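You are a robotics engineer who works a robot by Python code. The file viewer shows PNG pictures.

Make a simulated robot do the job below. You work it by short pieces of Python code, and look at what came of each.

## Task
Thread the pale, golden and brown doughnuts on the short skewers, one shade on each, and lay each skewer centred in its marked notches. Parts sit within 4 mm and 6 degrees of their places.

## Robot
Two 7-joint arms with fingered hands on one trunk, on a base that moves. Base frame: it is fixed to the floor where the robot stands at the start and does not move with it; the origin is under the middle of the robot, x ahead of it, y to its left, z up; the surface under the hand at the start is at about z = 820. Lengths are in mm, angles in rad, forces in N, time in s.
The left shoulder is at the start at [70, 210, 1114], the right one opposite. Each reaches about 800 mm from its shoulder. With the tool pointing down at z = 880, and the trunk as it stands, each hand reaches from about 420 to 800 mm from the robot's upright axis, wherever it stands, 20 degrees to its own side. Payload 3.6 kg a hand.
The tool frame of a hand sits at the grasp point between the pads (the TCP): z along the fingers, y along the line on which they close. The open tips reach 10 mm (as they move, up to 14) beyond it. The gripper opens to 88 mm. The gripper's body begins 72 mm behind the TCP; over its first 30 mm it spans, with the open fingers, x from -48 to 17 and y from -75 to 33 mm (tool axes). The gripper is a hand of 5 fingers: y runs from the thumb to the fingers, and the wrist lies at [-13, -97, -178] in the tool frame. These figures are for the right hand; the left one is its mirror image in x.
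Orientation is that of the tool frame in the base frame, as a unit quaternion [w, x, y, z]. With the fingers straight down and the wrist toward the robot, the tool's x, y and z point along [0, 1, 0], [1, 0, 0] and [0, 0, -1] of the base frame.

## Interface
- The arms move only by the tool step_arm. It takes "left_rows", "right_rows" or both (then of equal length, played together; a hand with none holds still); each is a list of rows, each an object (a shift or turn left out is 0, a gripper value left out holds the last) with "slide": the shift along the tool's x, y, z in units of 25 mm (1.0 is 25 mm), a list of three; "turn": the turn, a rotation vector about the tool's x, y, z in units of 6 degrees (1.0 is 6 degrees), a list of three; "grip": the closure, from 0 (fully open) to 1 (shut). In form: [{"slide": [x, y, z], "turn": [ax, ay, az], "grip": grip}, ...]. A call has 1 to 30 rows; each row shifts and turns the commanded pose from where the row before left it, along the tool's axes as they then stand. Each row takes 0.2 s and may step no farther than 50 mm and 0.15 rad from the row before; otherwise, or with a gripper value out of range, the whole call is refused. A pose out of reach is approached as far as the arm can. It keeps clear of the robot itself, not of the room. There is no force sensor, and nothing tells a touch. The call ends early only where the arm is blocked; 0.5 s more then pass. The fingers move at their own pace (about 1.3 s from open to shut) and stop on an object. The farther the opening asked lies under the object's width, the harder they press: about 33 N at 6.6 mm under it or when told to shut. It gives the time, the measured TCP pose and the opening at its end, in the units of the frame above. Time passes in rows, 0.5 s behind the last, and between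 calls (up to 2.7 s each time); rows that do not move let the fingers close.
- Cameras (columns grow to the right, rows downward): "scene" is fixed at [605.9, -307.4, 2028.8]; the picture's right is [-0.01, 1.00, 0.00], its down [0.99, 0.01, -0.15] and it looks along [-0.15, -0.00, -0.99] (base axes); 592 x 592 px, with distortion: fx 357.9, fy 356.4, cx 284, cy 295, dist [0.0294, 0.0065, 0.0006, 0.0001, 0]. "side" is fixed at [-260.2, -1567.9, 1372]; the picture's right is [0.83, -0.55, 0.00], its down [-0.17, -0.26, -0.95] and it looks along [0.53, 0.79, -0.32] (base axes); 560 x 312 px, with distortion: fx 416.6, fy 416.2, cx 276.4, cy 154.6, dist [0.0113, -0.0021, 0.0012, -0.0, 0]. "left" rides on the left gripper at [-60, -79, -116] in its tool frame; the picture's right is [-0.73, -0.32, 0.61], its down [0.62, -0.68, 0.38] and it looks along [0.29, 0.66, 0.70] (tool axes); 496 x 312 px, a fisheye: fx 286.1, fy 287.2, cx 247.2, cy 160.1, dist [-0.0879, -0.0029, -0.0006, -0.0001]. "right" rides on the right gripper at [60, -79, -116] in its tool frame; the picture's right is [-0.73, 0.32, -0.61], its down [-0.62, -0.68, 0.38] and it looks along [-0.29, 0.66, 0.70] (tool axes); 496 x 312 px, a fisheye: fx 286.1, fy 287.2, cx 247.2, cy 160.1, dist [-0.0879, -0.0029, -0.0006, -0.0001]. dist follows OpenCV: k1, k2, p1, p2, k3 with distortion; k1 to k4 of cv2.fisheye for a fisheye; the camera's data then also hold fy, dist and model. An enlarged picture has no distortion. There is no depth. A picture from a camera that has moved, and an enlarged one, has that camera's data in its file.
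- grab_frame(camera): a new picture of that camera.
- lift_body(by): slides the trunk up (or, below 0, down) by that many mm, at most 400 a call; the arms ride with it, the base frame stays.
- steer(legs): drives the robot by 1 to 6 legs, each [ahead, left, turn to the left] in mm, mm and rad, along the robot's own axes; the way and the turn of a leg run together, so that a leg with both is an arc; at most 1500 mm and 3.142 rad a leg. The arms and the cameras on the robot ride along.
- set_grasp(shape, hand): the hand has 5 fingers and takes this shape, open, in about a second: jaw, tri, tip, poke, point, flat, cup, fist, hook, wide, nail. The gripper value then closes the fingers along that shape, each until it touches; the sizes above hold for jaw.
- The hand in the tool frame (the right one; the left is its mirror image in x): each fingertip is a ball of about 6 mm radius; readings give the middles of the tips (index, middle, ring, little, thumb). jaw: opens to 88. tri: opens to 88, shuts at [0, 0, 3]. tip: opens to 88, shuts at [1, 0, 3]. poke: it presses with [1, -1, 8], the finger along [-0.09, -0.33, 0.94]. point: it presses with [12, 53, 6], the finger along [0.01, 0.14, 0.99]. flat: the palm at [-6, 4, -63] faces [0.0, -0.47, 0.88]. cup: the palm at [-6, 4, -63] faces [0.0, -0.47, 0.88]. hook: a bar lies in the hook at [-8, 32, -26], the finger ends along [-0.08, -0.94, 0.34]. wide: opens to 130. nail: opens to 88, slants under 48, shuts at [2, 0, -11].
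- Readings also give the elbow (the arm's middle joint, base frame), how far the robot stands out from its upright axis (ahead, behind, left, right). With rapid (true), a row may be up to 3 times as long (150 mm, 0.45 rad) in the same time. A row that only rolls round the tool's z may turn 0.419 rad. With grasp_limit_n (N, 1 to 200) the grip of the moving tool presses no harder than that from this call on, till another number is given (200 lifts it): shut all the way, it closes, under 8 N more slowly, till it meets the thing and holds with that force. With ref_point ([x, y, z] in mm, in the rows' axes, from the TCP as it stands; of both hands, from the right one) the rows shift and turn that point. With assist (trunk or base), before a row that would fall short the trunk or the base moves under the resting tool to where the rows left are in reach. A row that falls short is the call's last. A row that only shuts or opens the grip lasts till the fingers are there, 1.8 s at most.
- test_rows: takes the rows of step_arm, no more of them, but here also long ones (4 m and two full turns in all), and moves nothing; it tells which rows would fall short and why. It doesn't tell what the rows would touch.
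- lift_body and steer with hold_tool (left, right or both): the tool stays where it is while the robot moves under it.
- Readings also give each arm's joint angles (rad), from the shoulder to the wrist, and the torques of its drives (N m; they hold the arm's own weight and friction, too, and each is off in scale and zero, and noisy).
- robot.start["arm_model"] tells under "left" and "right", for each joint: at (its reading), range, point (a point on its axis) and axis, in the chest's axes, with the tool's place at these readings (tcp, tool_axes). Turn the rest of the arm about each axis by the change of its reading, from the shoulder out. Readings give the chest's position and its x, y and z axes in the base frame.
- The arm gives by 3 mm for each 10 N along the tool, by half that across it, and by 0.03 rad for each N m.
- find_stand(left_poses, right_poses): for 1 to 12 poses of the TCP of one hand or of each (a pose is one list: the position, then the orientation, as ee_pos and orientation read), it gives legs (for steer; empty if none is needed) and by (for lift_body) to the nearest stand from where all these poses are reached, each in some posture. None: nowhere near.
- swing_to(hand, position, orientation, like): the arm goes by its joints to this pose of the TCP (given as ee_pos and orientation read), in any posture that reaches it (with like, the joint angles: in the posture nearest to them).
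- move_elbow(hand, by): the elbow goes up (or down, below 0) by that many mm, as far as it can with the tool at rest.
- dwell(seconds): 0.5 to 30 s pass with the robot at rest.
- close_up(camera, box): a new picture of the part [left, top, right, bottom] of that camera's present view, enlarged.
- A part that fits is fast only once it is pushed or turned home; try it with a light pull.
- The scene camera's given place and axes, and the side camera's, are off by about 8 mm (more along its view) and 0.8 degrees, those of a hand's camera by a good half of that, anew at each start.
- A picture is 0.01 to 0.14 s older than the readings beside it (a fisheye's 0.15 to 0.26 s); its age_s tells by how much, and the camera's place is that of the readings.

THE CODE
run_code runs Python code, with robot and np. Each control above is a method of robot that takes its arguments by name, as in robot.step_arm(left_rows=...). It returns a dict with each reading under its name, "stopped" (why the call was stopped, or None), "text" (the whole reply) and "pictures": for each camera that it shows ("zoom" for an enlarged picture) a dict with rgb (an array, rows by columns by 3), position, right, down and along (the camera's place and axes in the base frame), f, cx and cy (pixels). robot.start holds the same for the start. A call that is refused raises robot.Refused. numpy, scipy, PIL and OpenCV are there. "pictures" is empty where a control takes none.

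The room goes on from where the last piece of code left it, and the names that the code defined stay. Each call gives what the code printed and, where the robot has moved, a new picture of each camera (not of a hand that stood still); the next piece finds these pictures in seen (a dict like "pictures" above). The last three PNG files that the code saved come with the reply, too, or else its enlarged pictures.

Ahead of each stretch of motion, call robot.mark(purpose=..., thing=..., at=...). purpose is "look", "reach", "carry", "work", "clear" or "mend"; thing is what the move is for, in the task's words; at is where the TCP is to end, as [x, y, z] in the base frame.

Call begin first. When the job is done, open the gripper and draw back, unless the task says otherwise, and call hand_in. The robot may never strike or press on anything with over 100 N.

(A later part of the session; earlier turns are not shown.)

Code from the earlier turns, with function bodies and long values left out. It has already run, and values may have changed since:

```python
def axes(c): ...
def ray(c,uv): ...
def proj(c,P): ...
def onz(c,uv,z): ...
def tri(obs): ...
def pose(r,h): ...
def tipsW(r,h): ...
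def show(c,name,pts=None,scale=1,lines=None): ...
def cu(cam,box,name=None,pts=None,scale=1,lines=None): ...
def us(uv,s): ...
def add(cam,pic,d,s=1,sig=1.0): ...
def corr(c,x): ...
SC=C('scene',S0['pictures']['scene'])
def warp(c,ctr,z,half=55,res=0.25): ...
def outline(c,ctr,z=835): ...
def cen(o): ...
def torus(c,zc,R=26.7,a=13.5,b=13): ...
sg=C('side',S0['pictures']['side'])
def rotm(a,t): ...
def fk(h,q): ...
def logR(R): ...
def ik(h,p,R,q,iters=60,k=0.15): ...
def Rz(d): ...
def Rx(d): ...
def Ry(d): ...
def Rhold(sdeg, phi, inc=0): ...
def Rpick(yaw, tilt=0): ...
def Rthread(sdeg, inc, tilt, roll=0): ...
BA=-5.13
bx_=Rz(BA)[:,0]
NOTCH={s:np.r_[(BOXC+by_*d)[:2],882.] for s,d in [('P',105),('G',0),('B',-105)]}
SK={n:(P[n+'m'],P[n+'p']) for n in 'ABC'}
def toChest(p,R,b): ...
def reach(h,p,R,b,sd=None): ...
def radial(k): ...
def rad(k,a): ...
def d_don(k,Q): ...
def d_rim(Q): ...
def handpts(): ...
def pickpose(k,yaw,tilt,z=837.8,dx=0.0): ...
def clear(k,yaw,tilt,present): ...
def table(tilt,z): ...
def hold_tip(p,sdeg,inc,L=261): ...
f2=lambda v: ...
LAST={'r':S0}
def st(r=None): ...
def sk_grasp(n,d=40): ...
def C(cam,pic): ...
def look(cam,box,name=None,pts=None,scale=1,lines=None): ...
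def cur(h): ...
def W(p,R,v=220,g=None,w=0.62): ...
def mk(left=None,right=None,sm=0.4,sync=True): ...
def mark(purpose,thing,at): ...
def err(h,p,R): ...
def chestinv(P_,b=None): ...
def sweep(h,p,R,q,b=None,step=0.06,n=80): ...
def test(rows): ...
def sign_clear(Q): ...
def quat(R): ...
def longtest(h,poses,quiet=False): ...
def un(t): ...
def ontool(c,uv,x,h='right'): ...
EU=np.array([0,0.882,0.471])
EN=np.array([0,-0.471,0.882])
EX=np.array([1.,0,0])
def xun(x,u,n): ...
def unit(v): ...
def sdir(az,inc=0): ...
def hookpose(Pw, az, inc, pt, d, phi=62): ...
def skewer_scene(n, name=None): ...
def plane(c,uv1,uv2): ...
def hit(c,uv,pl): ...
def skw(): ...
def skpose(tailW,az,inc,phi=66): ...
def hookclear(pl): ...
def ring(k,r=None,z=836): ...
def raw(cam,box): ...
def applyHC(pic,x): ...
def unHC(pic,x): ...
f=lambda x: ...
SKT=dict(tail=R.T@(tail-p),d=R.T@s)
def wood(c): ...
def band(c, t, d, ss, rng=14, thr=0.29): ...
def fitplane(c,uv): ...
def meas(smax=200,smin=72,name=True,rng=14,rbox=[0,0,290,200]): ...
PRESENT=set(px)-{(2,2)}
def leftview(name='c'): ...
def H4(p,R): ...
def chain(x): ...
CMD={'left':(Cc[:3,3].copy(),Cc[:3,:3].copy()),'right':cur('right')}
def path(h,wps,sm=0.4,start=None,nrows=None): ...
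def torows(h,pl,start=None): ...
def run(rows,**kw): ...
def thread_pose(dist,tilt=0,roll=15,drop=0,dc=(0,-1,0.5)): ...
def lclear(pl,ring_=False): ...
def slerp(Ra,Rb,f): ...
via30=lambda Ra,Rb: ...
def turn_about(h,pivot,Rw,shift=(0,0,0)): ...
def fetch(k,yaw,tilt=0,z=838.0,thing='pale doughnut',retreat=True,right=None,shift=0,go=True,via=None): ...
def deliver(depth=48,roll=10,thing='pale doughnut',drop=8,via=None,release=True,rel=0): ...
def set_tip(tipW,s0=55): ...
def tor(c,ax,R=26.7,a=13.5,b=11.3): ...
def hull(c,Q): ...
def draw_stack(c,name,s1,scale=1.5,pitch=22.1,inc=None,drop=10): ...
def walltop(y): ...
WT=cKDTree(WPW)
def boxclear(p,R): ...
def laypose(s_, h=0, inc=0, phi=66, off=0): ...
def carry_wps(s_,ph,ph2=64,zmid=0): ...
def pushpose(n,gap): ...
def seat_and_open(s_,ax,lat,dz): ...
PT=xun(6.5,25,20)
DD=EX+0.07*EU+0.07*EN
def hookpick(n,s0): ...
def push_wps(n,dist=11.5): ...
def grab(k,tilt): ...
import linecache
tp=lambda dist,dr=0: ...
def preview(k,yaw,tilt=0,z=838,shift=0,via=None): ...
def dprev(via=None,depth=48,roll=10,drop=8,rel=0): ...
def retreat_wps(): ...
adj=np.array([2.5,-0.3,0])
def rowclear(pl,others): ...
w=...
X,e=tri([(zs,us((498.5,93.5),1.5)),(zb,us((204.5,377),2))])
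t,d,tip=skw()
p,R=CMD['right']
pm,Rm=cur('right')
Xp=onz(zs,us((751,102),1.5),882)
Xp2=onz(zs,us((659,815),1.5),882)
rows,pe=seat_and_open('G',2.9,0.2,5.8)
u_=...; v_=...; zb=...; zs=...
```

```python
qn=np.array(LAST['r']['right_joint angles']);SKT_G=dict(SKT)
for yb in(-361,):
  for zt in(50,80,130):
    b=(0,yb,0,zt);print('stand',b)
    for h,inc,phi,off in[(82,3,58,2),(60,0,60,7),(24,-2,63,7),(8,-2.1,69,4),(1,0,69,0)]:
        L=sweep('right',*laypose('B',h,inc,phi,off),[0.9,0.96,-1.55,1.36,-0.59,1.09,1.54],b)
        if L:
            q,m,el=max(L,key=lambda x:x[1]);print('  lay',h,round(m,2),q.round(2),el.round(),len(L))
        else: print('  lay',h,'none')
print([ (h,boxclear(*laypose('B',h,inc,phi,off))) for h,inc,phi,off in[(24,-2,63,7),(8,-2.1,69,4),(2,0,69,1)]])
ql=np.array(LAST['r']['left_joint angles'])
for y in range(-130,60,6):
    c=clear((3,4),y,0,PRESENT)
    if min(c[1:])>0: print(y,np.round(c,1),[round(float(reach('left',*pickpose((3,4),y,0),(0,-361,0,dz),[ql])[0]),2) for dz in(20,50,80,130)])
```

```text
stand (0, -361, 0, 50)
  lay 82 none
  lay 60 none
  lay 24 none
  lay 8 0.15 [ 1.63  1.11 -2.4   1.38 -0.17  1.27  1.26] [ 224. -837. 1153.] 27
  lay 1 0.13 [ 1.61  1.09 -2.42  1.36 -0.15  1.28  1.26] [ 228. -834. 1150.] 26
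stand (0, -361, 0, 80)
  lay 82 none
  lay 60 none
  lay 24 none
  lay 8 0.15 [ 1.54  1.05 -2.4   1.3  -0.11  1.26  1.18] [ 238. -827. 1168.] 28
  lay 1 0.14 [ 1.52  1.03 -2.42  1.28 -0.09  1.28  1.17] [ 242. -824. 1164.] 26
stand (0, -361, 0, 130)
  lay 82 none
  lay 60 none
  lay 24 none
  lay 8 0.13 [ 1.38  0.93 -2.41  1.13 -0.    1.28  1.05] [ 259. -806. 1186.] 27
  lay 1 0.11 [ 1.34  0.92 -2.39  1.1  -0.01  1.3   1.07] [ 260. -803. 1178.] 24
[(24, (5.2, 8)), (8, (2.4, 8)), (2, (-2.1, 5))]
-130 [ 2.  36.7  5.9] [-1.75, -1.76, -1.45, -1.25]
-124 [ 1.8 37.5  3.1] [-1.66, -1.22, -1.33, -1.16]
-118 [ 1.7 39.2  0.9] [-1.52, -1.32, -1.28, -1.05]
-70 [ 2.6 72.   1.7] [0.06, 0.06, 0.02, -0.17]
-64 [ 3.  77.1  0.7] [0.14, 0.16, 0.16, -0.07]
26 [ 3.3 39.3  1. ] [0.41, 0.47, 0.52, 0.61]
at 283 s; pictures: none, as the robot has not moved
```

```python
for y in range(14,40,4):
    for s_ in(0,-1.2): print(y,s_,end=' ');preview((3,4),y,0,839,s_)
SKT.update(tail=xun(-45,0.3,-5),d=unit(0.935*EX+0.132*EU+0.33*EN))
qls=[ql,np.array([0.497,1.684,-1.447,1.744,2.798,-0.466,-1.951]),np.array([0.541,1.281,-1.477,2.346,0.543,-0.545,0.22]),np.array([0.888,0.759,-1.154,1.161,1.758,-0.946,-1.136])]
for yb in(-420,-440,-460):
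    b=(0,yb,0,130);print('stand',b)
    o=[]
    for h,inc,phi,off in[(82,3,58,2),(60,0,60,7),(24,-2,63,7),(8,-2.1,69,4),(1,0,69,0)]:
        L=sweep('right',*laypose('B',h,inc,phi,off),[0.9,0.96,-1.55,1.36,-0.59,1.09,1.54],b)
        o.append((h,round(float(max(x[1] for x in L)),2) if L else None))
    print('  lay',o)
    print('  picks',[(k,round(float(reach('left',*pickpose(k,y,tl),b,qls)[0]),2)) for k,y,tl in[((3,4),26,0),((0,3),-46,0),((1,3),-60,0),((2,3),-46,0),((1,0),-46,0),((1,1),-64,15)]])
    for yt in(-675,-720):
        L=sweep('right',*skpose([520,yt,975],86,11,45),[1.11,1.09,-1.94,1.85,-1.02,-0.96,2.79],b);print('  hold',yt,[(q.round(2).tolist(),round(m,2)) for q,m,e in L[:25:12]],hookclear([skpose([520,yt,975],86,11,45)+(0,)]))
```

```text
14 0 (3, 4) own 4.0 others 45.0 rim -2.1
14 -1.2 (3, 4) own 2.8 others 44.1 rim -0.9
18 0 (3, 4) own 3.7 others 42.8 rim -1.2
18 -1.2 (3, 4) own 2.6 others 41.8 rim -0.1
22 0 (3, 4) own 3.5 others 40.9 rim -0.0
22 -1.2 (3, 4) own 2.3 others 39.9 rim 1.0
26 0 (3, 4) own 3.3 others 39.4 rim 1.3
26 -1.2 (3, 4) own 2.1 others 38.3 rim 1.9
30 0 (3, 4) own 3.1 others 38.1 rim -0.6
30 -1.2 (3, 4) own 1.9 others 37.0 rim 0.0
34 0 (3, 4) own 2.9 others 37.3 rim -2.1
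34 -1.2 (3, 4) own 1.7 others 36.1 rim -1.5
38 0 (3, 4) own 2.7 others 36.8 rim -3.2
38 -1.2 (3, 4) own 1.5 others 35.6 rim -2.7
stand (0, -420, 0, 130)
  lay [(82, 0.15), (60, 0.19), (24, 0.23), (8, 0.33), (1, 0.31)]
  picks [((3, 4), 0.74), ((0, 3), 0.52), ((1, 3), 0.67), ((2, 3), 0.81), ((1, 0), 0.31), ((1, 1), 0.65)]
  hold -675 [([1.55, 0.76, -2.54, 1.88, -0.78, -1.3, 2.98], np.float64(0.02)), ([1.21, 0.96, -2.05, 1.88, -0.91, -1.07, 2.76], np.float64(0.25)), ([0.8, 1.01, -1.52, 1.88, -0.97, -0.87, 2.58], np.float64(0.42))] ('sign', np.float64(63.0), 'zmin', np.float64(948.0))
  hold -720 [([1.45, 0.96, -2.38, 1.85, -0.94, -1.13, 2.97], np.float64(0.03)), ([1.07, 1.09, -1.86, 1.85, -1.03, -0.92, 2.82], np.float64(0.19)), ([0.61, 1.09, -1.28, 1.85, -1.09, -0.72, 2.67], np.float64(0.34))] ('sign', np.float64(59.0), 'zmin', np.float64(948.0))
stand (0, -440, 0, 130)
  lay [(82, 0.21), (60, 0.24), (24, 0.29), (8, 0.38), (1, 0.36)]
  picks [((3, 4), 0.78), ((0, 3), 0.5), ((1, 3), 0.61), ((2, 3), 0.75), ((1, 0), 0.31), ((1, 1), 0.67)]
  hold -675 [([1.55, 0.69, -2.55, 1.88, -0.72, -1.35, 2.97], np.float64(0.02)), ([1.22, 0.9, -2.07, 1.88, -0.86, -1.12, 2.73], np.float64(0.28)), ([0.82, 0.96, -1.55, 1.88, -0.94, -0.91, 2.54], np.float64(0.46))] ('sign', np.float64(63.0), 'zmin', np.float64(948.0))
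  hold -720 [([1.52, 0.86, -2.49, 1.86, -0.86, -1.22, 2.98], np.float64(0.02)), ([1.16, 1.03, -1.98, 1.86, -0.97, -1.0, 2.79], np.float64(0.21)), ([0.74, 1.06, -1.45, 1.86, -1.03, -0.81, 2.64], np.float64(0.36))] ('sign', np.float64(59.0), 'zmin', np.float64(948.0))
stand (0, -460, 0, 130)
  lay [(82, 0.27), (60, 0.3), (24, 0.34), (8, 0.43), (1, 0.41)]
  picks [((3, 4), 0.82), ((0, 3), 0.48), ((1, 3), 0.56), ((2, 3), 0.69), ((1, 0), 0.31), ((1, 1), 0.71)]
  hold -675 [([1.54, 0.64, -2.52, 1.89, -0.68, -1.37, 2.94], np.float64(0.04)), ([1.21, 0.85, -2.05, 1.89, -0.83, -1.14, 2.68], np.float64(0.27)), ([0.81, 0.91, -1.53, 1.89, -0.91, -0.94, 2.48], np.float64(0.48))] ('sign', np.float64(63.0), 'zmin', np.float64(948.0))
  hold -720 [([1.53, 0.79, -2.5, 1.87, -0.8, -1.27, 2.97], np.float64(0.04)), ([1.18, 0.98, -2.01, 1.87, -0.92, -1.04, 2.75], np.float64(0.25)), ([0.77, 1.02, -1.48, 1.87, -0.99, -0.85, 2.59], np.float64(0.42))] ('sign', np.float64(59.0), 'zmin', np.float64(948.0))
at 283 s; pictures: none, as the robot has not moved
```

```python
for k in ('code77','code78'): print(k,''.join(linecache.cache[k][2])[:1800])
a,b=SK['A'];sA=unit(b-a);azA=np.degrees(np.arctan2(sA[1],sA[0]));r=LAST['r']
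print(r['left_fingertips']);print('index rel. tip',(tipsW(r,'left')[0]-b)@Rz(azA),'cmd-meas',CMD['left'][0]-cur('left')[0])
T=np.r_[tipsW(r,'left'),[b]]
look('left',[160,90,320,250],'b',T,1.5)
u_,v_=proj(SC,b);look('scene',[u_-22,v_-25,u_+28,v_+25],'a',T,1.5)
```

```text
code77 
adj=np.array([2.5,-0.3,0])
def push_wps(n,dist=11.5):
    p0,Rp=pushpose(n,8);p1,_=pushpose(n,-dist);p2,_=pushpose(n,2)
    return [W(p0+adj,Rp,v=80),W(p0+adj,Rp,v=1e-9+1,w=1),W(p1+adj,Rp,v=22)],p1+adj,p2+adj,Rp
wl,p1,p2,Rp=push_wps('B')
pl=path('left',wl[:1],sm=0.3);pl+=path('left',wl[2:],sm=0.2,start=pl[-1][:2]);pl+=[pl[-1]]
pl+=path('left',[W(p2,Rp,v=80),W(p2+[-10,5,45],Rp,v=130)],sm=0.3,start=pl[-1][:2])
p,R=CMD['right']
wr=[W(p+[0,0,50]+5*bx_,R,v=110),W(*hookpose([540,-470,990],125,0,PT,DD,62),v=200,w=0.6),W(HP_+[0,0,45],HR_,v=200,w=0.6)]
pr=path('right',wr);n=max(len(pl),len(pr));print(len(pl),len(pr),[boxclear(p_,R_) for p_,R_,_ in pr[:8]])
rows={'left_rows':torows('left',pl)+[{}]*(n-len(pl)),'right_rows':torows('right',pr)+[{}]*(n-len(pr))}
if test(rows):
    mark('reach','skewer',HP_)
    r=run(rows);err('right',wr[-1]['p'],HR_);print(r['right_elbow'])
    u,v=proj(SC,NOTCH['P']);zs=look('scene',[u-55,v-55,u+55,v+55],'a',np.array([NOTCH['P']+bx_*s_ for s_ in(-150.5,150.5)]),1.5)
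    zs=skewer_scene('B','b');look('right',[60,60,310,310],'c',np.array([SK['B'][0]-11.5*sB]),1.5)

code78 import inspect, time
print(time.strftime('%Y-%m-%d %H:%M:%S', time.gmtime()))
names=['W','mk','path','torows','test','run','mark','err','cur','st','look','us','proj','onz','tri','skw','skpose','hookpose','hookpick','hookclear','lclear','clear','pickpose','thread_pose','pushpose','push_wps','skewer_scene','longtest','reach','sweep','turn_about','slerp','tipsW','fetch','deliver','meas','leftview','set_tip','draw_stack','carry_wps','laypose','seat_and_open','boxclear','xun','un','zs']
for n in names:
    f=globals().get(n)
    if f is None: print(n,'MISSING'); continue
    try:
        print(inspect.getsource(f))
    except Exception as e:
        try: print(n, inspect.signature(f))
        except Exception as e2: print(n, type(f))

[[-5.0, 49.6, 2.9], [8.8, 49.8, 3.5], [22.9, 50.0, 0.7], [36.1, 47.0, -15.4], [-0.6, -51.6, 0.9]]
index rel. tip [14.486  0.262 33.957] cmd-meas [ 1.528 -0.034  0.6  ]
at 283 s; pictures: b.png, a.png
```

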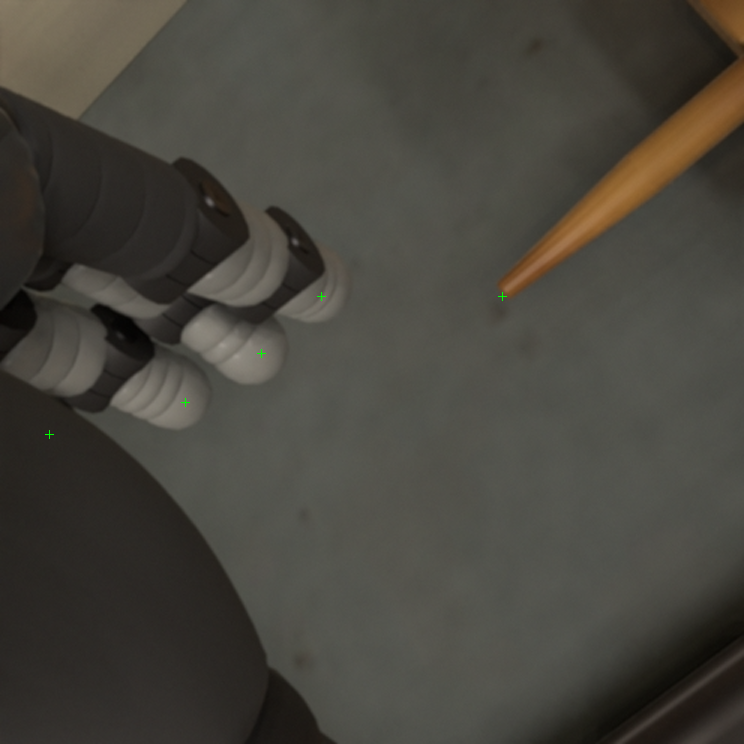

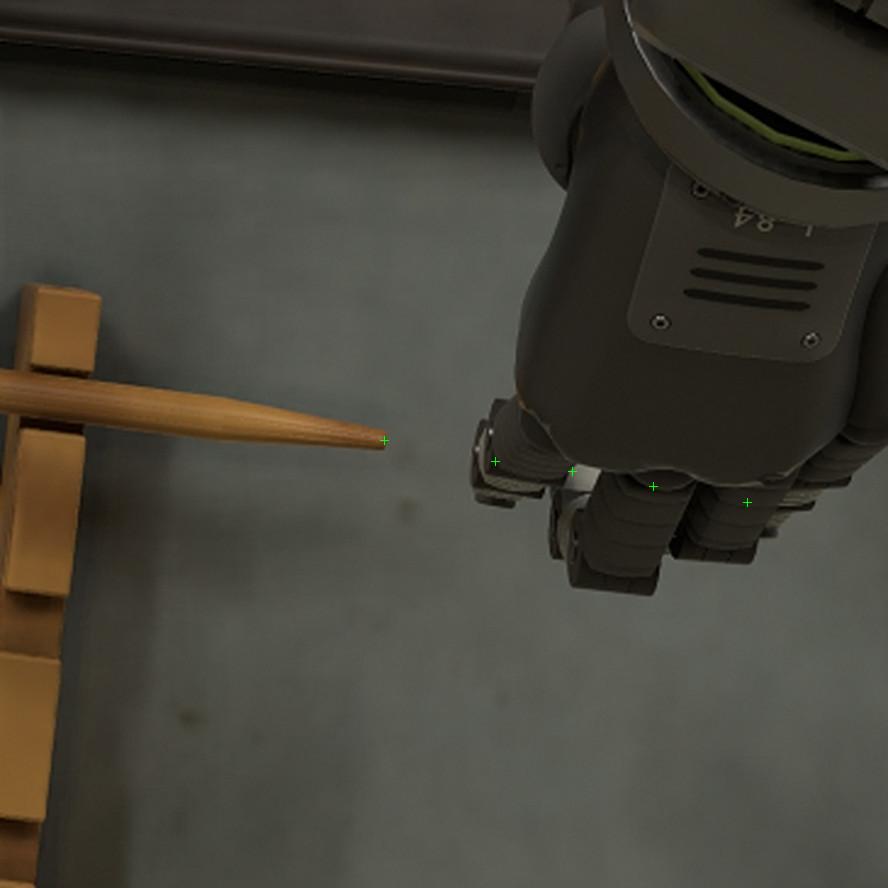

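```python
gi,sd,HP_,HR_=hookpick('A',39.0)
wl,p1,p2,Rp=push_wps('A',19.0)
pk,Rk=pickpose((3,4),26,0,839);STEP=85
pl=path('left',wl[:1],sm=0.3);pl+=path('left',wl[2:],sm=0.2,start=pl[-1][:2]);pl+=[pl[-1]]
p3=pushpose('A',-8)[0]+adj
pl+=path('left',[W(p3+[0,0,4],Rp,v=70),W(p3+[-5,20,45],Rp,v=140),W(pk+[0,STEP,60],Rk,v=200)],sm=0.3,start=pl[-1][:2])
p,R=CMD['right']
wr=[W(p+[0,0,50]+5*bx_,R,v=100),W(*hookpose([520,-530,990],130,0,PT,DD,62),v=180,w=0.55),W(HP_+[0,0,45],HR_,v=180,w=0.55)]
pr=path('right',wr);n=max(len(pl),len(pr));print(len(pl),len(pr),[boxclear(p_,R_) for p_,R_,_ in pr[:12]],hookclear(pr))
# open hook against the skewer tails in the box
OP=np.array([xun(*q) for q in[(6.4,44,32),(-7.8,48,35),(-23.6,43,33),(-39,30,27),(6,48,15),(-8,54,15),(-23,48,15),(42,45,7),(-20,0,0),(-45,0,-5)]])
def tailclear(p_,R_):
    H=p_+OP@R_.T;O=np.concatenate([NOTCH[s_]+np.outer(np.linspace(-150,150,100),bx_) for s_ in 'PG']);return int(np.linalg.norm(H[:,None]-O[None],axis=2).min()-11)
print([tailclear(p_,R_) for p_,R_,_ in pr[:14]])
rows={'left_rows':torows('left',pl)+[{}]*(n-len(pl)),'right_rows':torows('right',pr)+[{}]*(n-len(pr))}
ok=test(rows)
```

```text
24 21 [(2.7, 0), (9.0, 8), (15.3, 8), (28.6, 8), (42.9, 8), (56.9, 9), (68.6, 9), (81.1, 9), (93.9, 9), (98.8, 10), (102.3, 10), (103.4, 10)] ('sign', np.float64(85.0), 'zmin', np.float64(856.0))
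[5, 7, 5, 16, 28, 42, 55, 69, 79, 87, 98, 106, 109, 113]
24 rows: {'every row is in reach': ''}
at 283 s; pictures: scene, side
```

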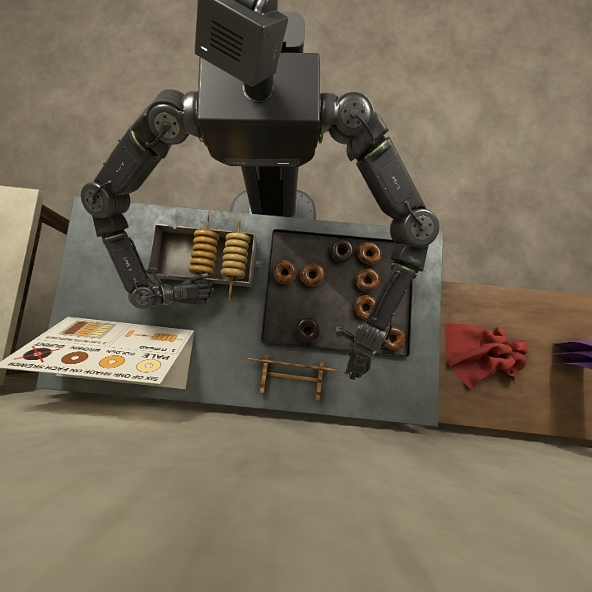

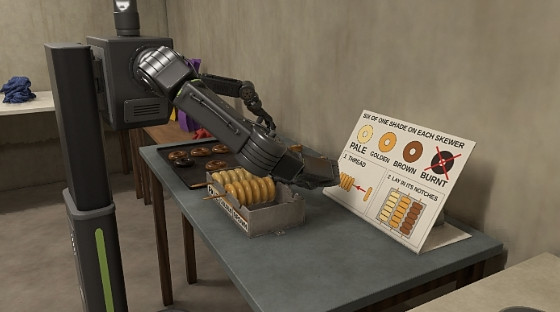

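```python
mark('reach','short skewer for the brown doughnuts',HP_)
r=run(rows,grasp_limit_n=200);err('right',wr[-1]['p'],HR_);err('left',pk+[0,STEP,60],Rk);print(r['right_elbow'])
PTS=np.array([NOTCH[c_]+bx_*s_ for s_ in(-150.5,150.5) for c_ in 'PG'])
u_,v_=proj(SC,NOTCH['G']);zs=look('scene',[u_-55,v_-55,u_+55,v_+55],'a',PTS,1.5)
a,b=SK['A'];u_,v_=proj(SC,(a+b)/2);zA=look('scene',[u_-55,v_-55,u_+50,v_+50],'b',np.array([a-17.5*sA,b-17.5*sA]),2);print((proj(zA,b-17.5*sA)+0.5)*2)
look('right',[60,60,310,310],'c',np.array([a-17.5*sA]),1.5)
```

```text
t 290.6 stopped None
  left [575.5, 143.4, 898.9] [0.002, 0.529, 0.848, 0.001] open 88.0 q [1.035, 1.152, -1.349, 1.278, 0.939, -0.75, 0.864]
  right [652.2, -385.4, 853.3] [0.155, 0.708, 0.662, 0.191] open 39.8 q [0.92, 0.239, -1.482, 1.192, -0.243, -0.963, 1.705]
  right error [0.2 0.4 0.6] [-0.25  0.04  0.1 ]
  left error [-0.7  0.2 -0.1] [-0.02 -0.26  0.09]
[312.3, -618.2, 1060.8]
[1084.653  678.5  ]
at 291 s; pictures: scene, right, left, side, a.png, b.png, c.png
```

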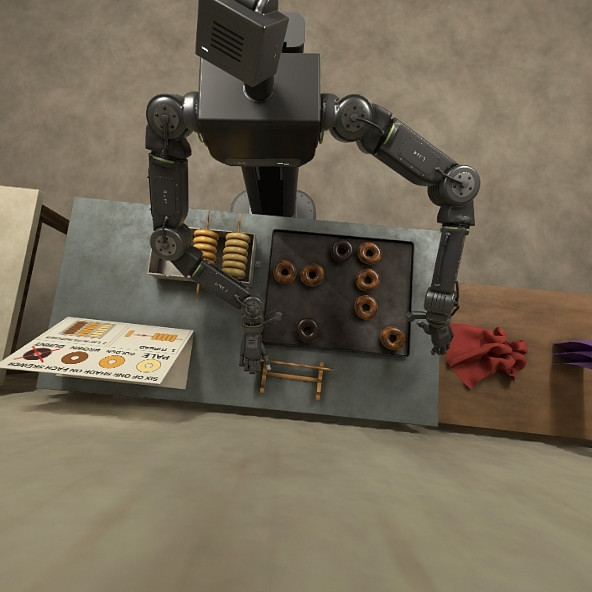

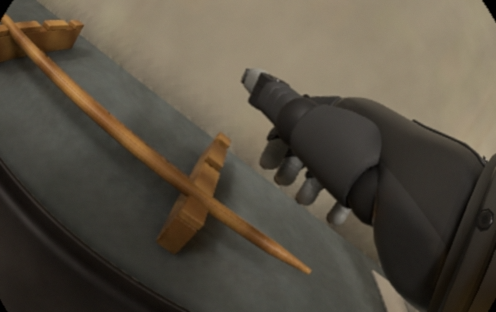

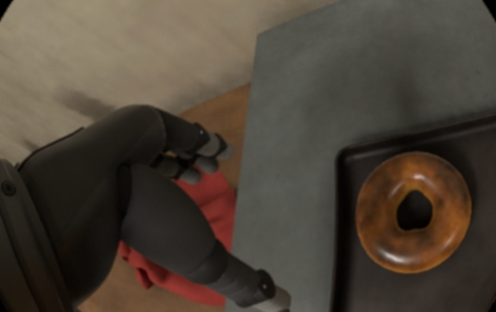

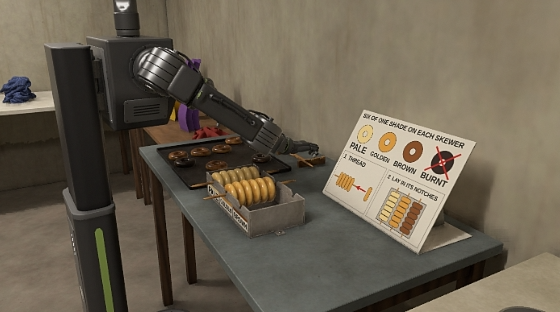

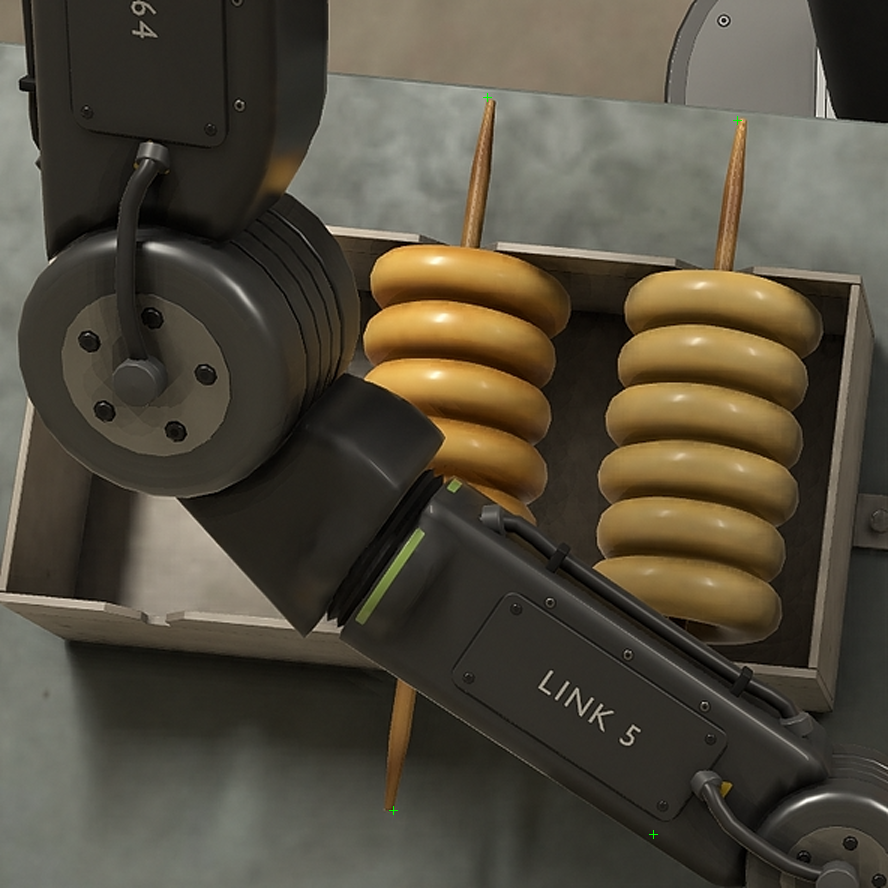

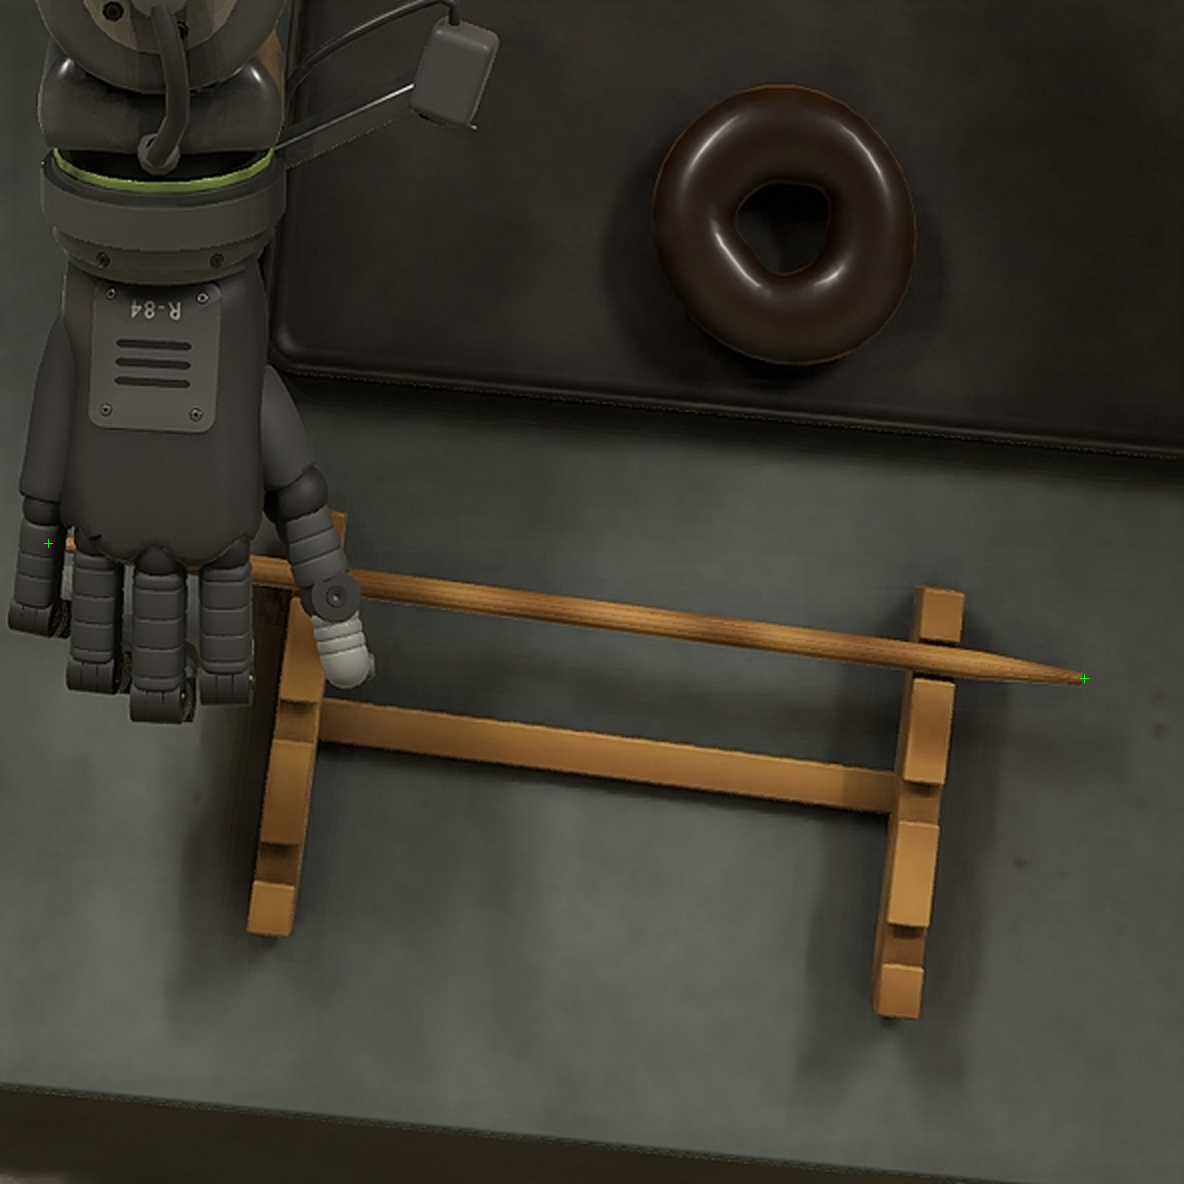

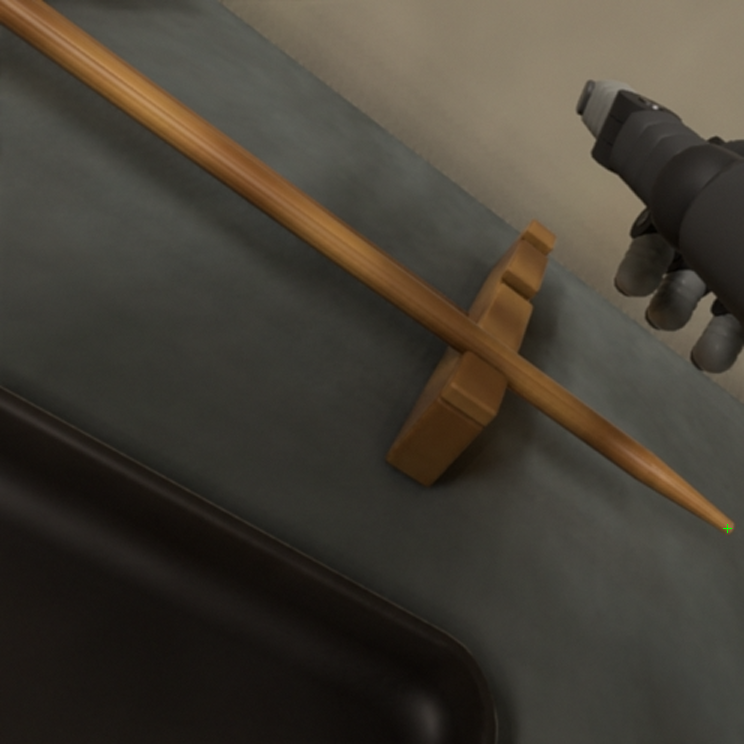

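```python
SK['A']=(a-17.8*sA,b-17.8*sA);gi,sd,HP_,HR_=hookpick('A',56.8)
B0=(0,-361,0,130);qn=np.array(LAST['r']['right_joint angles'])
def armclear(p,R,q,b=None):
    b=b or B0;pc,Rc=toChest(p,R,b);q,e,m,pts=ik('right',pc,Rc,q,iters=20,k=0);P_=chestinv(pts,b)
    el,wr_=P_[3],P_[5];S=el+np.outer(np.linspace(0,1,30),wr_-el)
    O=np.concatenate([NOTCH[s_]+np.outer(np.linspace(-67,55,14),bx_)-[0,0,10] for s_ in 'PG']);T_=np.concatenate([NOTCH[s_]+np.outer(np.linspace(-150,150,60),bx_) for s_ in 'PG'])
    return el.round(),wr_.round(),'wall',WT.query(S)[0].min().round(),'rows',(np.linalg.norm(S[:,None]-O[None],axis=2).min()-41).round(),'sticks',np.linalg.norm(S[:,None]-T_[None],axis=2).min().round()
print(armclear(*cur('right'),qn));print(armclear(HP_,HR_,qn))
p1,R1=hookpose(gi+[0,0,12],sd,-3,xun(6.5,20,18),EX+0.12*EU+0.17*EN);print(armclear(p1,R1,qn))
p2,R2=hookpose(gi+[0,0,50],sd,4,xun(6.5,13.5,13),0.95*EX+0.16*EU+0.27*EN,58);print(armclear(p2,R2,qn))
u_,v_=proj(sg,np.array([440,-440,930]));look('side',[u_-45,v_-35,u_+55,v_+35],'c',None,1.6)
```

```text
(array([ 313., -614., 1062.]), array([ 482., -397.,  963.]), 'wall', np.float64(96.0), 'rows', np.float64(94.0), 'sticks', np.float64(108.0))
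(array([ 304., -591., 1047.]), array([ 482., -397.,  917.]), 'wall', np.float64(63.0), 'rows', np.float64(62.0), 'sticks', np.float64(74.0))
(array([ 306., -601., 1050.]), array([ 487., -408.,  925.]), 'wall', np.float64(71.0), 'rows', np.float64(69.0), 'sticks', np.float64(74.0))
(array([ 300., -618., 1047.]), array([ 490., -426.,  933.]), 'wall', np.float64(77.0), 'rows', np.float64(73.0), 'sticks', np.float64(71.0))
at 291 s; pictures: c.png
```

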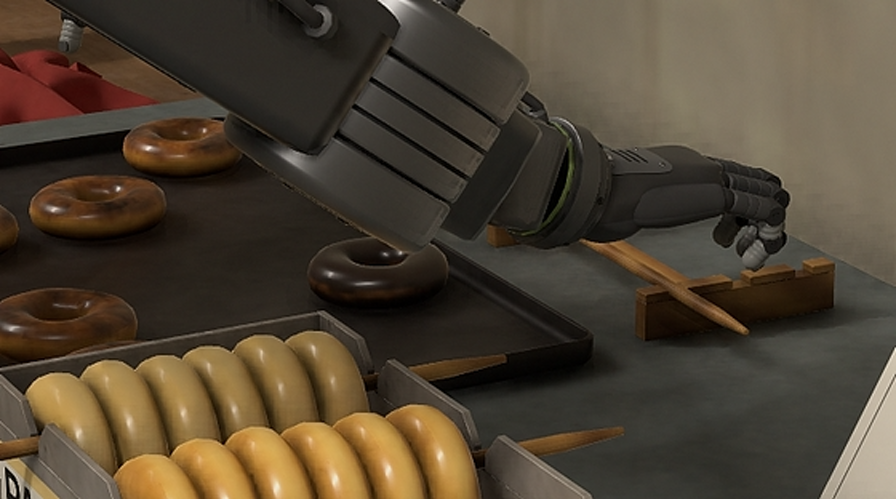

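```python
tgt=HP_+[0.3,-0.3,0.3]
rows=mk(right=[W(tgt+[0,0,18],HR_,v=60),W(tgt,HR_,v=30)])
if test(rows):
    mark('reach','short skewer for the brown doughnuts',HP_)
    r=run(rows,grasp_limit_n=200);err('right',HP_,HR_);print(r['right_elbow'],armclear(*cur('right'),np.array(r['right_joint angles'])))
    print(tipsW(r,'right').round(1))
    u,v=proj(SC,(SK['A'][0]+SK['A'][1])/2)
    z1=look('scene',[u-60,v-60,u+55,v+55],'a',np.array([SK['A'][0],SK['A'][1],gi]),1.5)
    z2=look('right',[100,40,400,240],'b',np.array([SK['A'][0],SK['A'][1],gi]),1.5,lines=[np.array(SK['A'])])
    u_,v_=proj(sg,np.array([440,-440,930]));look('side',[u_-45,v_-35,u_+55,v_+35],'c',None,1.6)
```

```text
8 rows: {'every row is in reach': ''}
t 292.5 stopped None
  left [575.3, 143.3, 898.6] [0.002, 0.529, 0.848, 0.001] open 88.0 q [1.033, 1.152, -1.349, 1.278, 0.939, -0.749, 0.866]
  right [653.1, -386.7, 806.1] [0.155, 0.708, 0.662, 0.191] open 39.8 q [0.871, 0.161, -1.513, 0.99, -0.346, -0.86, 1.827]
  right error [ 1.1 -0.9 -1.6] [-0.25  0.04  0.1 ]
[307.7, -593.1, 1047.9] (array([ 305., -590., 1048.]), array([ 483., -398.,  916.]), 'wall', np.float64(63.0), 'rows', np.float64(62.0), 'sticks', np.float64(73.0))
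[[ 671.2 -382.9  831.6]
 [ 674.8 -397.1  828.4]
 [ 668.7 -412.6  828.7]
 [ 655.  -427.9  834.2]
 [ 674.8 -350.2  858.5]]
at 292 s; pictures: scene, right, side, a.png, b.png, c.png
```

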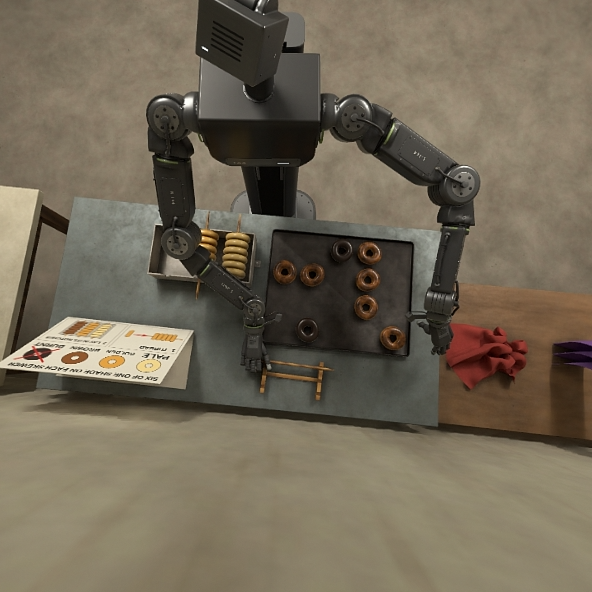

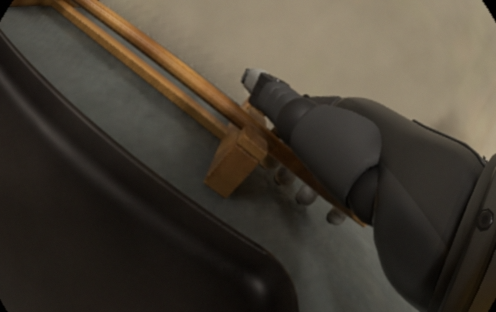

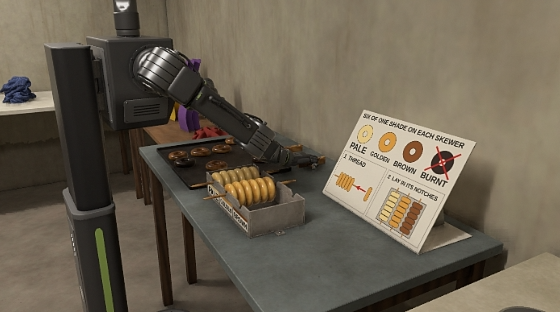

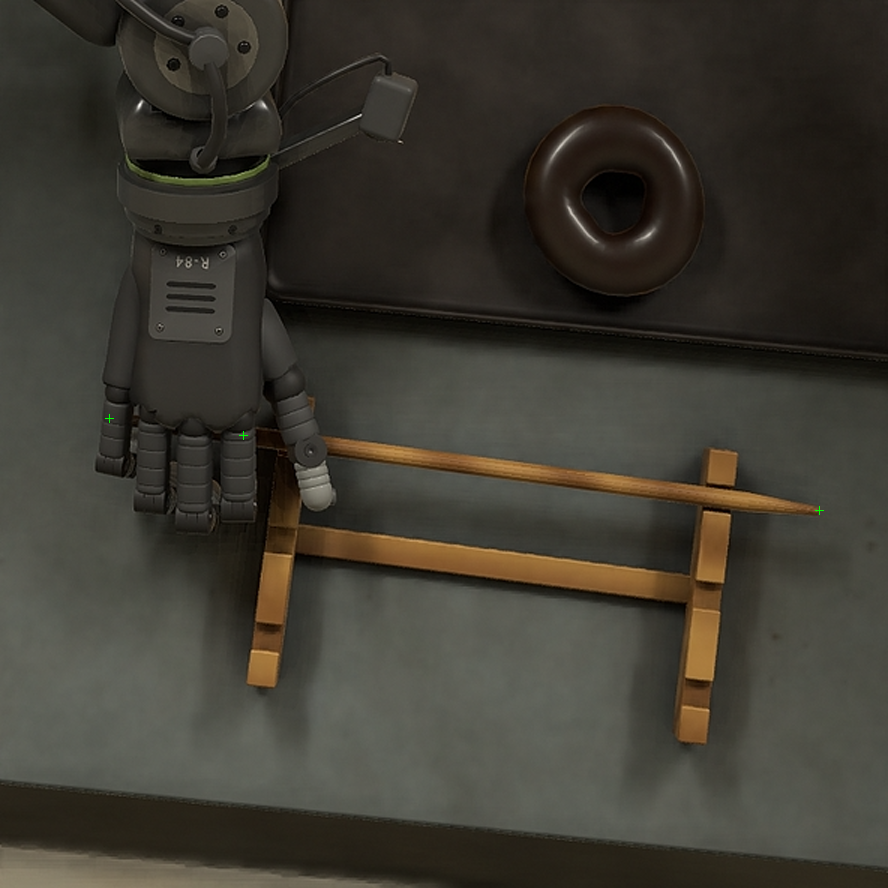

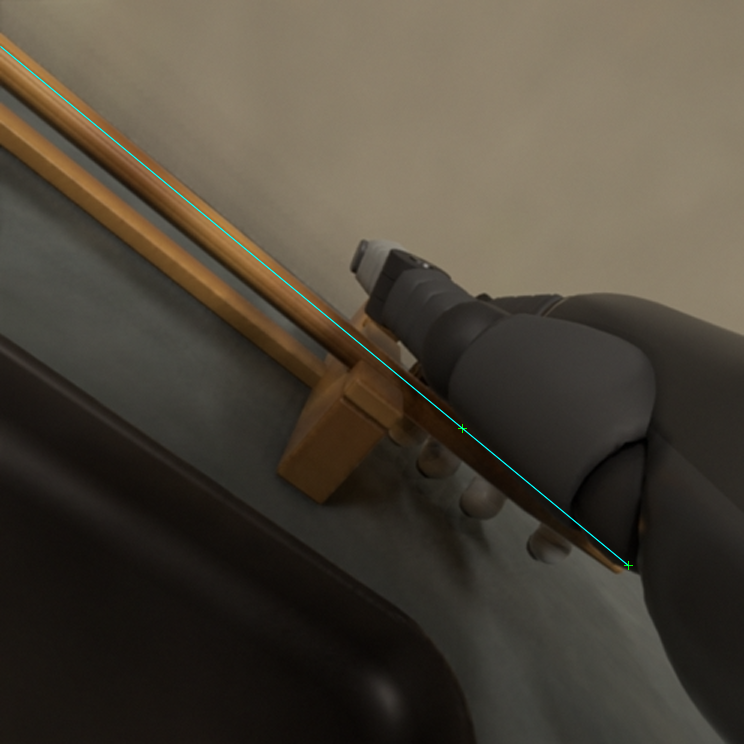

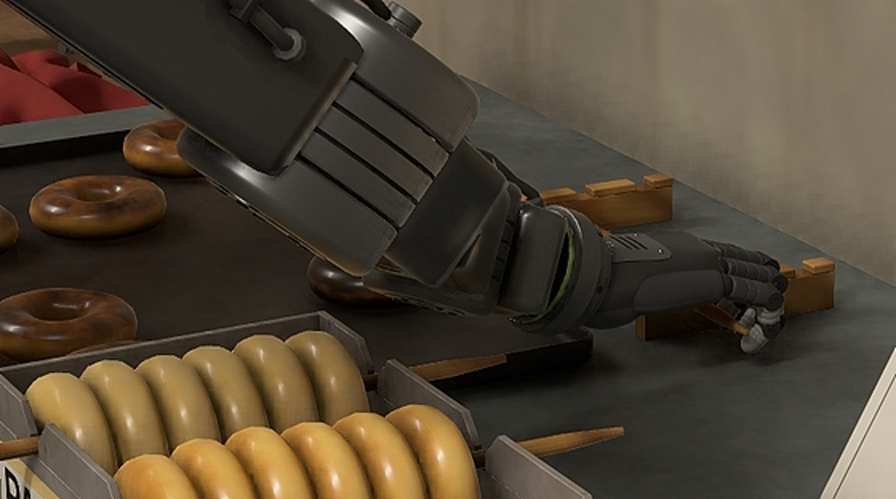

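```python
p0,R0=CMD['right'];off=p0-HP_+np.array([-1.2,0.6,1.9]);print(off)
pl=[(HP_+off,R0,0.3)]
rows=torows('right',pl)
off2=off*[0.5,1,0.3]
pl2=[((HP_+off)+(p1+off2-(HP_+off))*f,slerp(R0,R1,f),g) for f,g in[(0.25,0.66),(0.5,0.78),(0.75,0.9),(1,1.0)]]
rows2=torows('right',pl2,start=(HP_+off,R0))
R_={'right_rows':rows+[{'grip':0.3},{'grip':0.55}]+rows2+[{},{}]}
if test(R_):
    mark('reach','short skewer for the brown doughnuts',p1)
    r=run(R_,grasp_limit_n=200);err('right',p1,R1)
    print(np.array([un(t_) for t_ in r['right_fingertips']]).round(1).tolist())
    z1=look('scene',[u-60,v-60,u+55,v+55],'a',np.array([SK['A'][0],SK['A'][1],gi]),1.5)
    z2=look('right',[0,0,400,260],'b',None,1.5)
```

```text
[-0.628  0.084  1.541]
9 rows: {'every row is in reach': ''}
t 295.1 stopped None
  left [575.3, 143.3, 898.6] [0.002, 0.529, 0.848, 0.001] open 88.0 q [1.033, 1.152, -1.349, 1.278, 0.939, -0.749, 0.866]
  right [657.2, -384.4, 815.1] [0.134, 0.696, 0.673, 0.213] open 6.3 q [0.881, 0.194, -1.499, 1.028, -0.346, -0.798, 1.84]
  right error [-0.4 -0.6 -2.5] [ 0.12  0.35 -0.05]
[[6.2, 7.8, 16.2], [-7.7, 8.3, 20.4], [-22.6, 6.6, 21.6], [-36.5, 7.5, 19.3], [33.2, 47.1, 3.9]]
at 295 s; pictures: scene, right, side, a.png, b.png
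```

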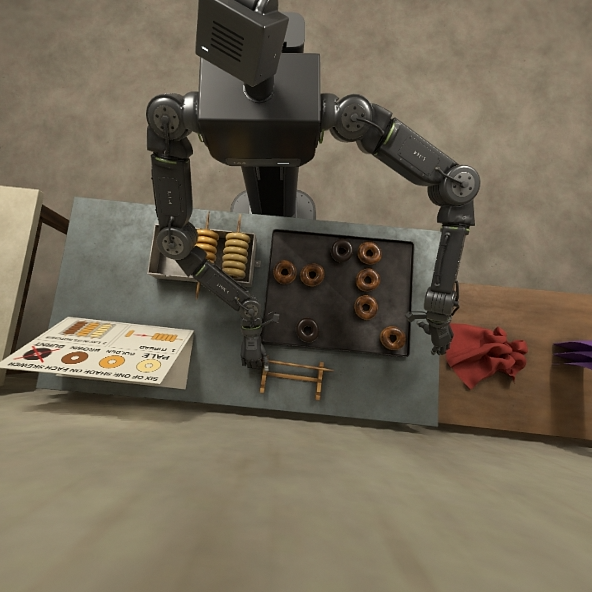

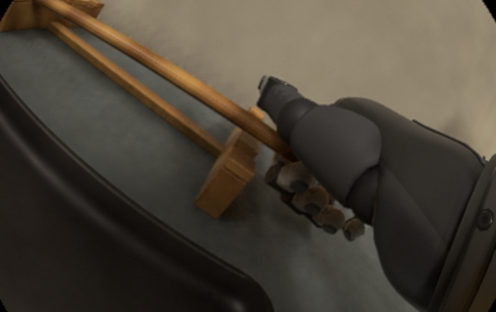

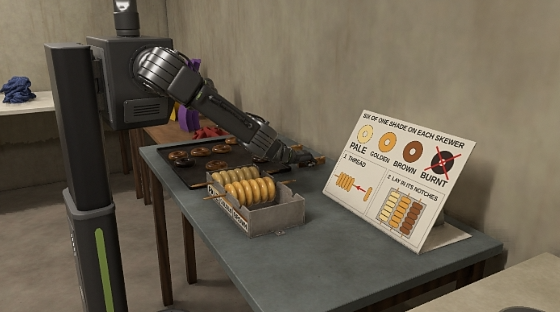

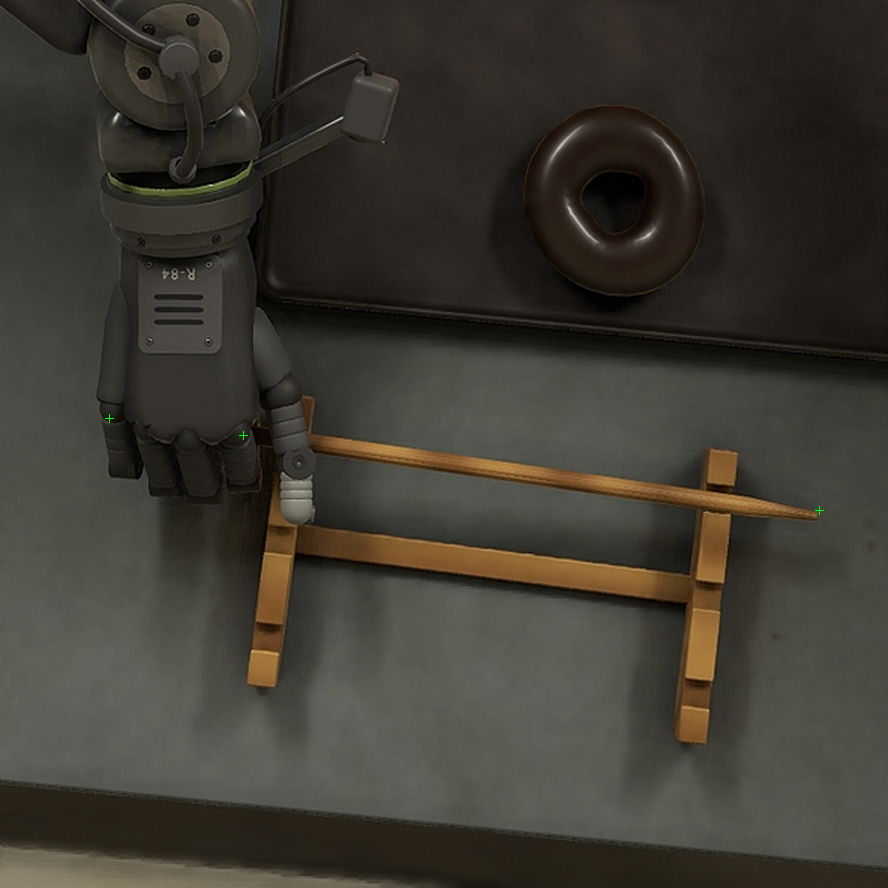

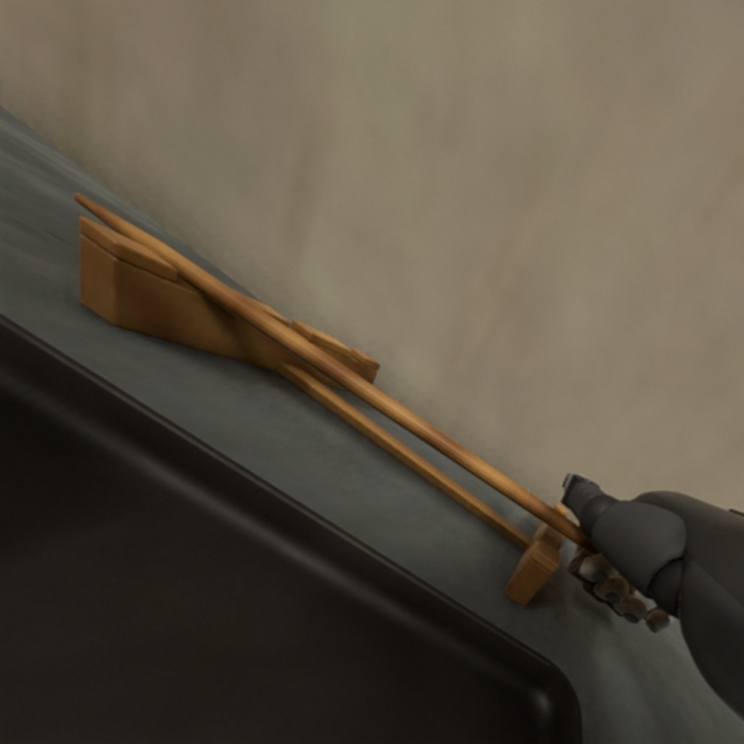

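```python
SKT.update(tail=xun(-46,0.5,-4),d=unit(0.944*EX+0.145*EU+0.295*EN))
pa,Ra=skpose(SK['A'][0]+[-20,-20,105],86,7,54);ph,Rh=skpose([520,-595,978],87,11.5,45)
a_=path('right',[W(p2,R2,v=42,w=0.2)],sm=0.4)
w=[W(p2,R2,v=42,w=0.2),W(pa,Ra,v=90,w=0.3),W(ph,Rh,v=140,w=0.35)]
pl=path('right',w,sm=0.5);print(hookclear(pl))
q=np.array(LAST['r']['right_joint angles'])
for p_,R_,_ in pl[::3]: print(armclear(p_,R_,q))
rows=mk(right=w,sm=0.5)
if test(rows):
    mark('carry','short skewer for the brown doughnuts',ph+[0,-STEP,0])
    r=run(rows,grasp_limit_n=200);err('right',ph,Rh);print(np.array([un(t_) for t_ in r['right_fingertips']]).round(1).tolist(),r['right_elbow'])
    zs_,zr_=meas(220,90,rng=20)
    print('index at',(6.5-un(SKT['tail'])[0])/SKT['d'][0]);print({k:v for k,v in r.items() if 'chest' in k or 'stand' in k or 'out' in k})
```

```text
('sign', np.float64(72.0), 'zmin', np.float64(836.0))
(array([ 307., -602., 1051.]), array([ 487., -409.,  925.]), 'wall', np.float64(72.0), 'rows', np.float64(69.0), 'sticks', np.float64(74.0))
(array([ 305., -611., 1051.]), array([ 488., -417.,  929.]), 'wall', np.float64(75.0), 'rows', np.float64(71.0), 'sticks', np.float64(73.0))
(array([ 303., -619., 1050.]), array([ 489., -426.,  934.]), 'wall', np.float64(78.0), 'rows', np.float64(74.0), 'sticks', np.float64(72.0))
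(array([ 298., -655., 1057.]), array([ 478., -444.,  962.]), 'wall', np.float64(94.0), 'rows', np.float64(90.0), 'sticks', np.float64(88.0))
(array([ 275., -712., 1063.]), array([ 445., -489.,  980.]), 'wall', np.float64(95.0), 'rows', np.float64(91.0), 'sticks', np.float64(99.0))
(array([ 227., -775., 1077.]), array([ 394., -554.,  982.]), 'wall', np.float64(84.0), 'rows', np.float64(75.0), 'sticks', np.float64(103.0))
(array([ 198., -806., 1092.]), array([ 364., -592.,  982.]), 'wall', np.float64(87.0), 'rows', np.float64(70.0), 'sticks', np.float64(101.0))
19 rows: {'every row is in reach': ''}
t 299.5 stopped None
  left [575.4, 142.9, 898.6] [0.002, 0.529, 0.848, 0.001] open 88.0 q [1.033, 1.148, -1.351, 1.272, 0.939, -0.747, 0.866]
  right [555.0, -525.3, 954.3] [0.114, 0.628, 0.626, 0.448] open 0.0 q [0.653, 0.956, -1.33, 1.902, -0.939, -0.805, 2.412]
  right error [ 0.7  0.1 -0.7] [0.1  0.38 0.19]
[[7.4, 0.8, 10.1], [-7.6, -3.0, 8.5], [-22.4, -6.5, 4.0], [-36.6, -1.3, 7.9], [33.2, 47.1, 3.9]] [193.5, -806.6, 1090.8]
skewer: n 44 42 tipseen True tip [ 543.9 -302.6 1042.8] moved [ 8.  -2.1  5. ] az/inc 85.2 13.0 tail [-46.5  -1.8  -2.7] dir [0.942 0.183 0.282]
index at 56.240909982942725
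{"right joints allow a turn about the tool's z of": [1.222, -2.269], 'stands out': [631.0, 267.0, 566.0, 515.0], 'chest position': [1.3, -359.3, 1245.5], 'chest axes': [[1.0, -0.0035, -0.0012], [0.0035, 1.0, -0.0003], [0.0012, 0.0003, 1.0]]}
at 299 s; pictures: scene, right, side, a.png, b.png
```

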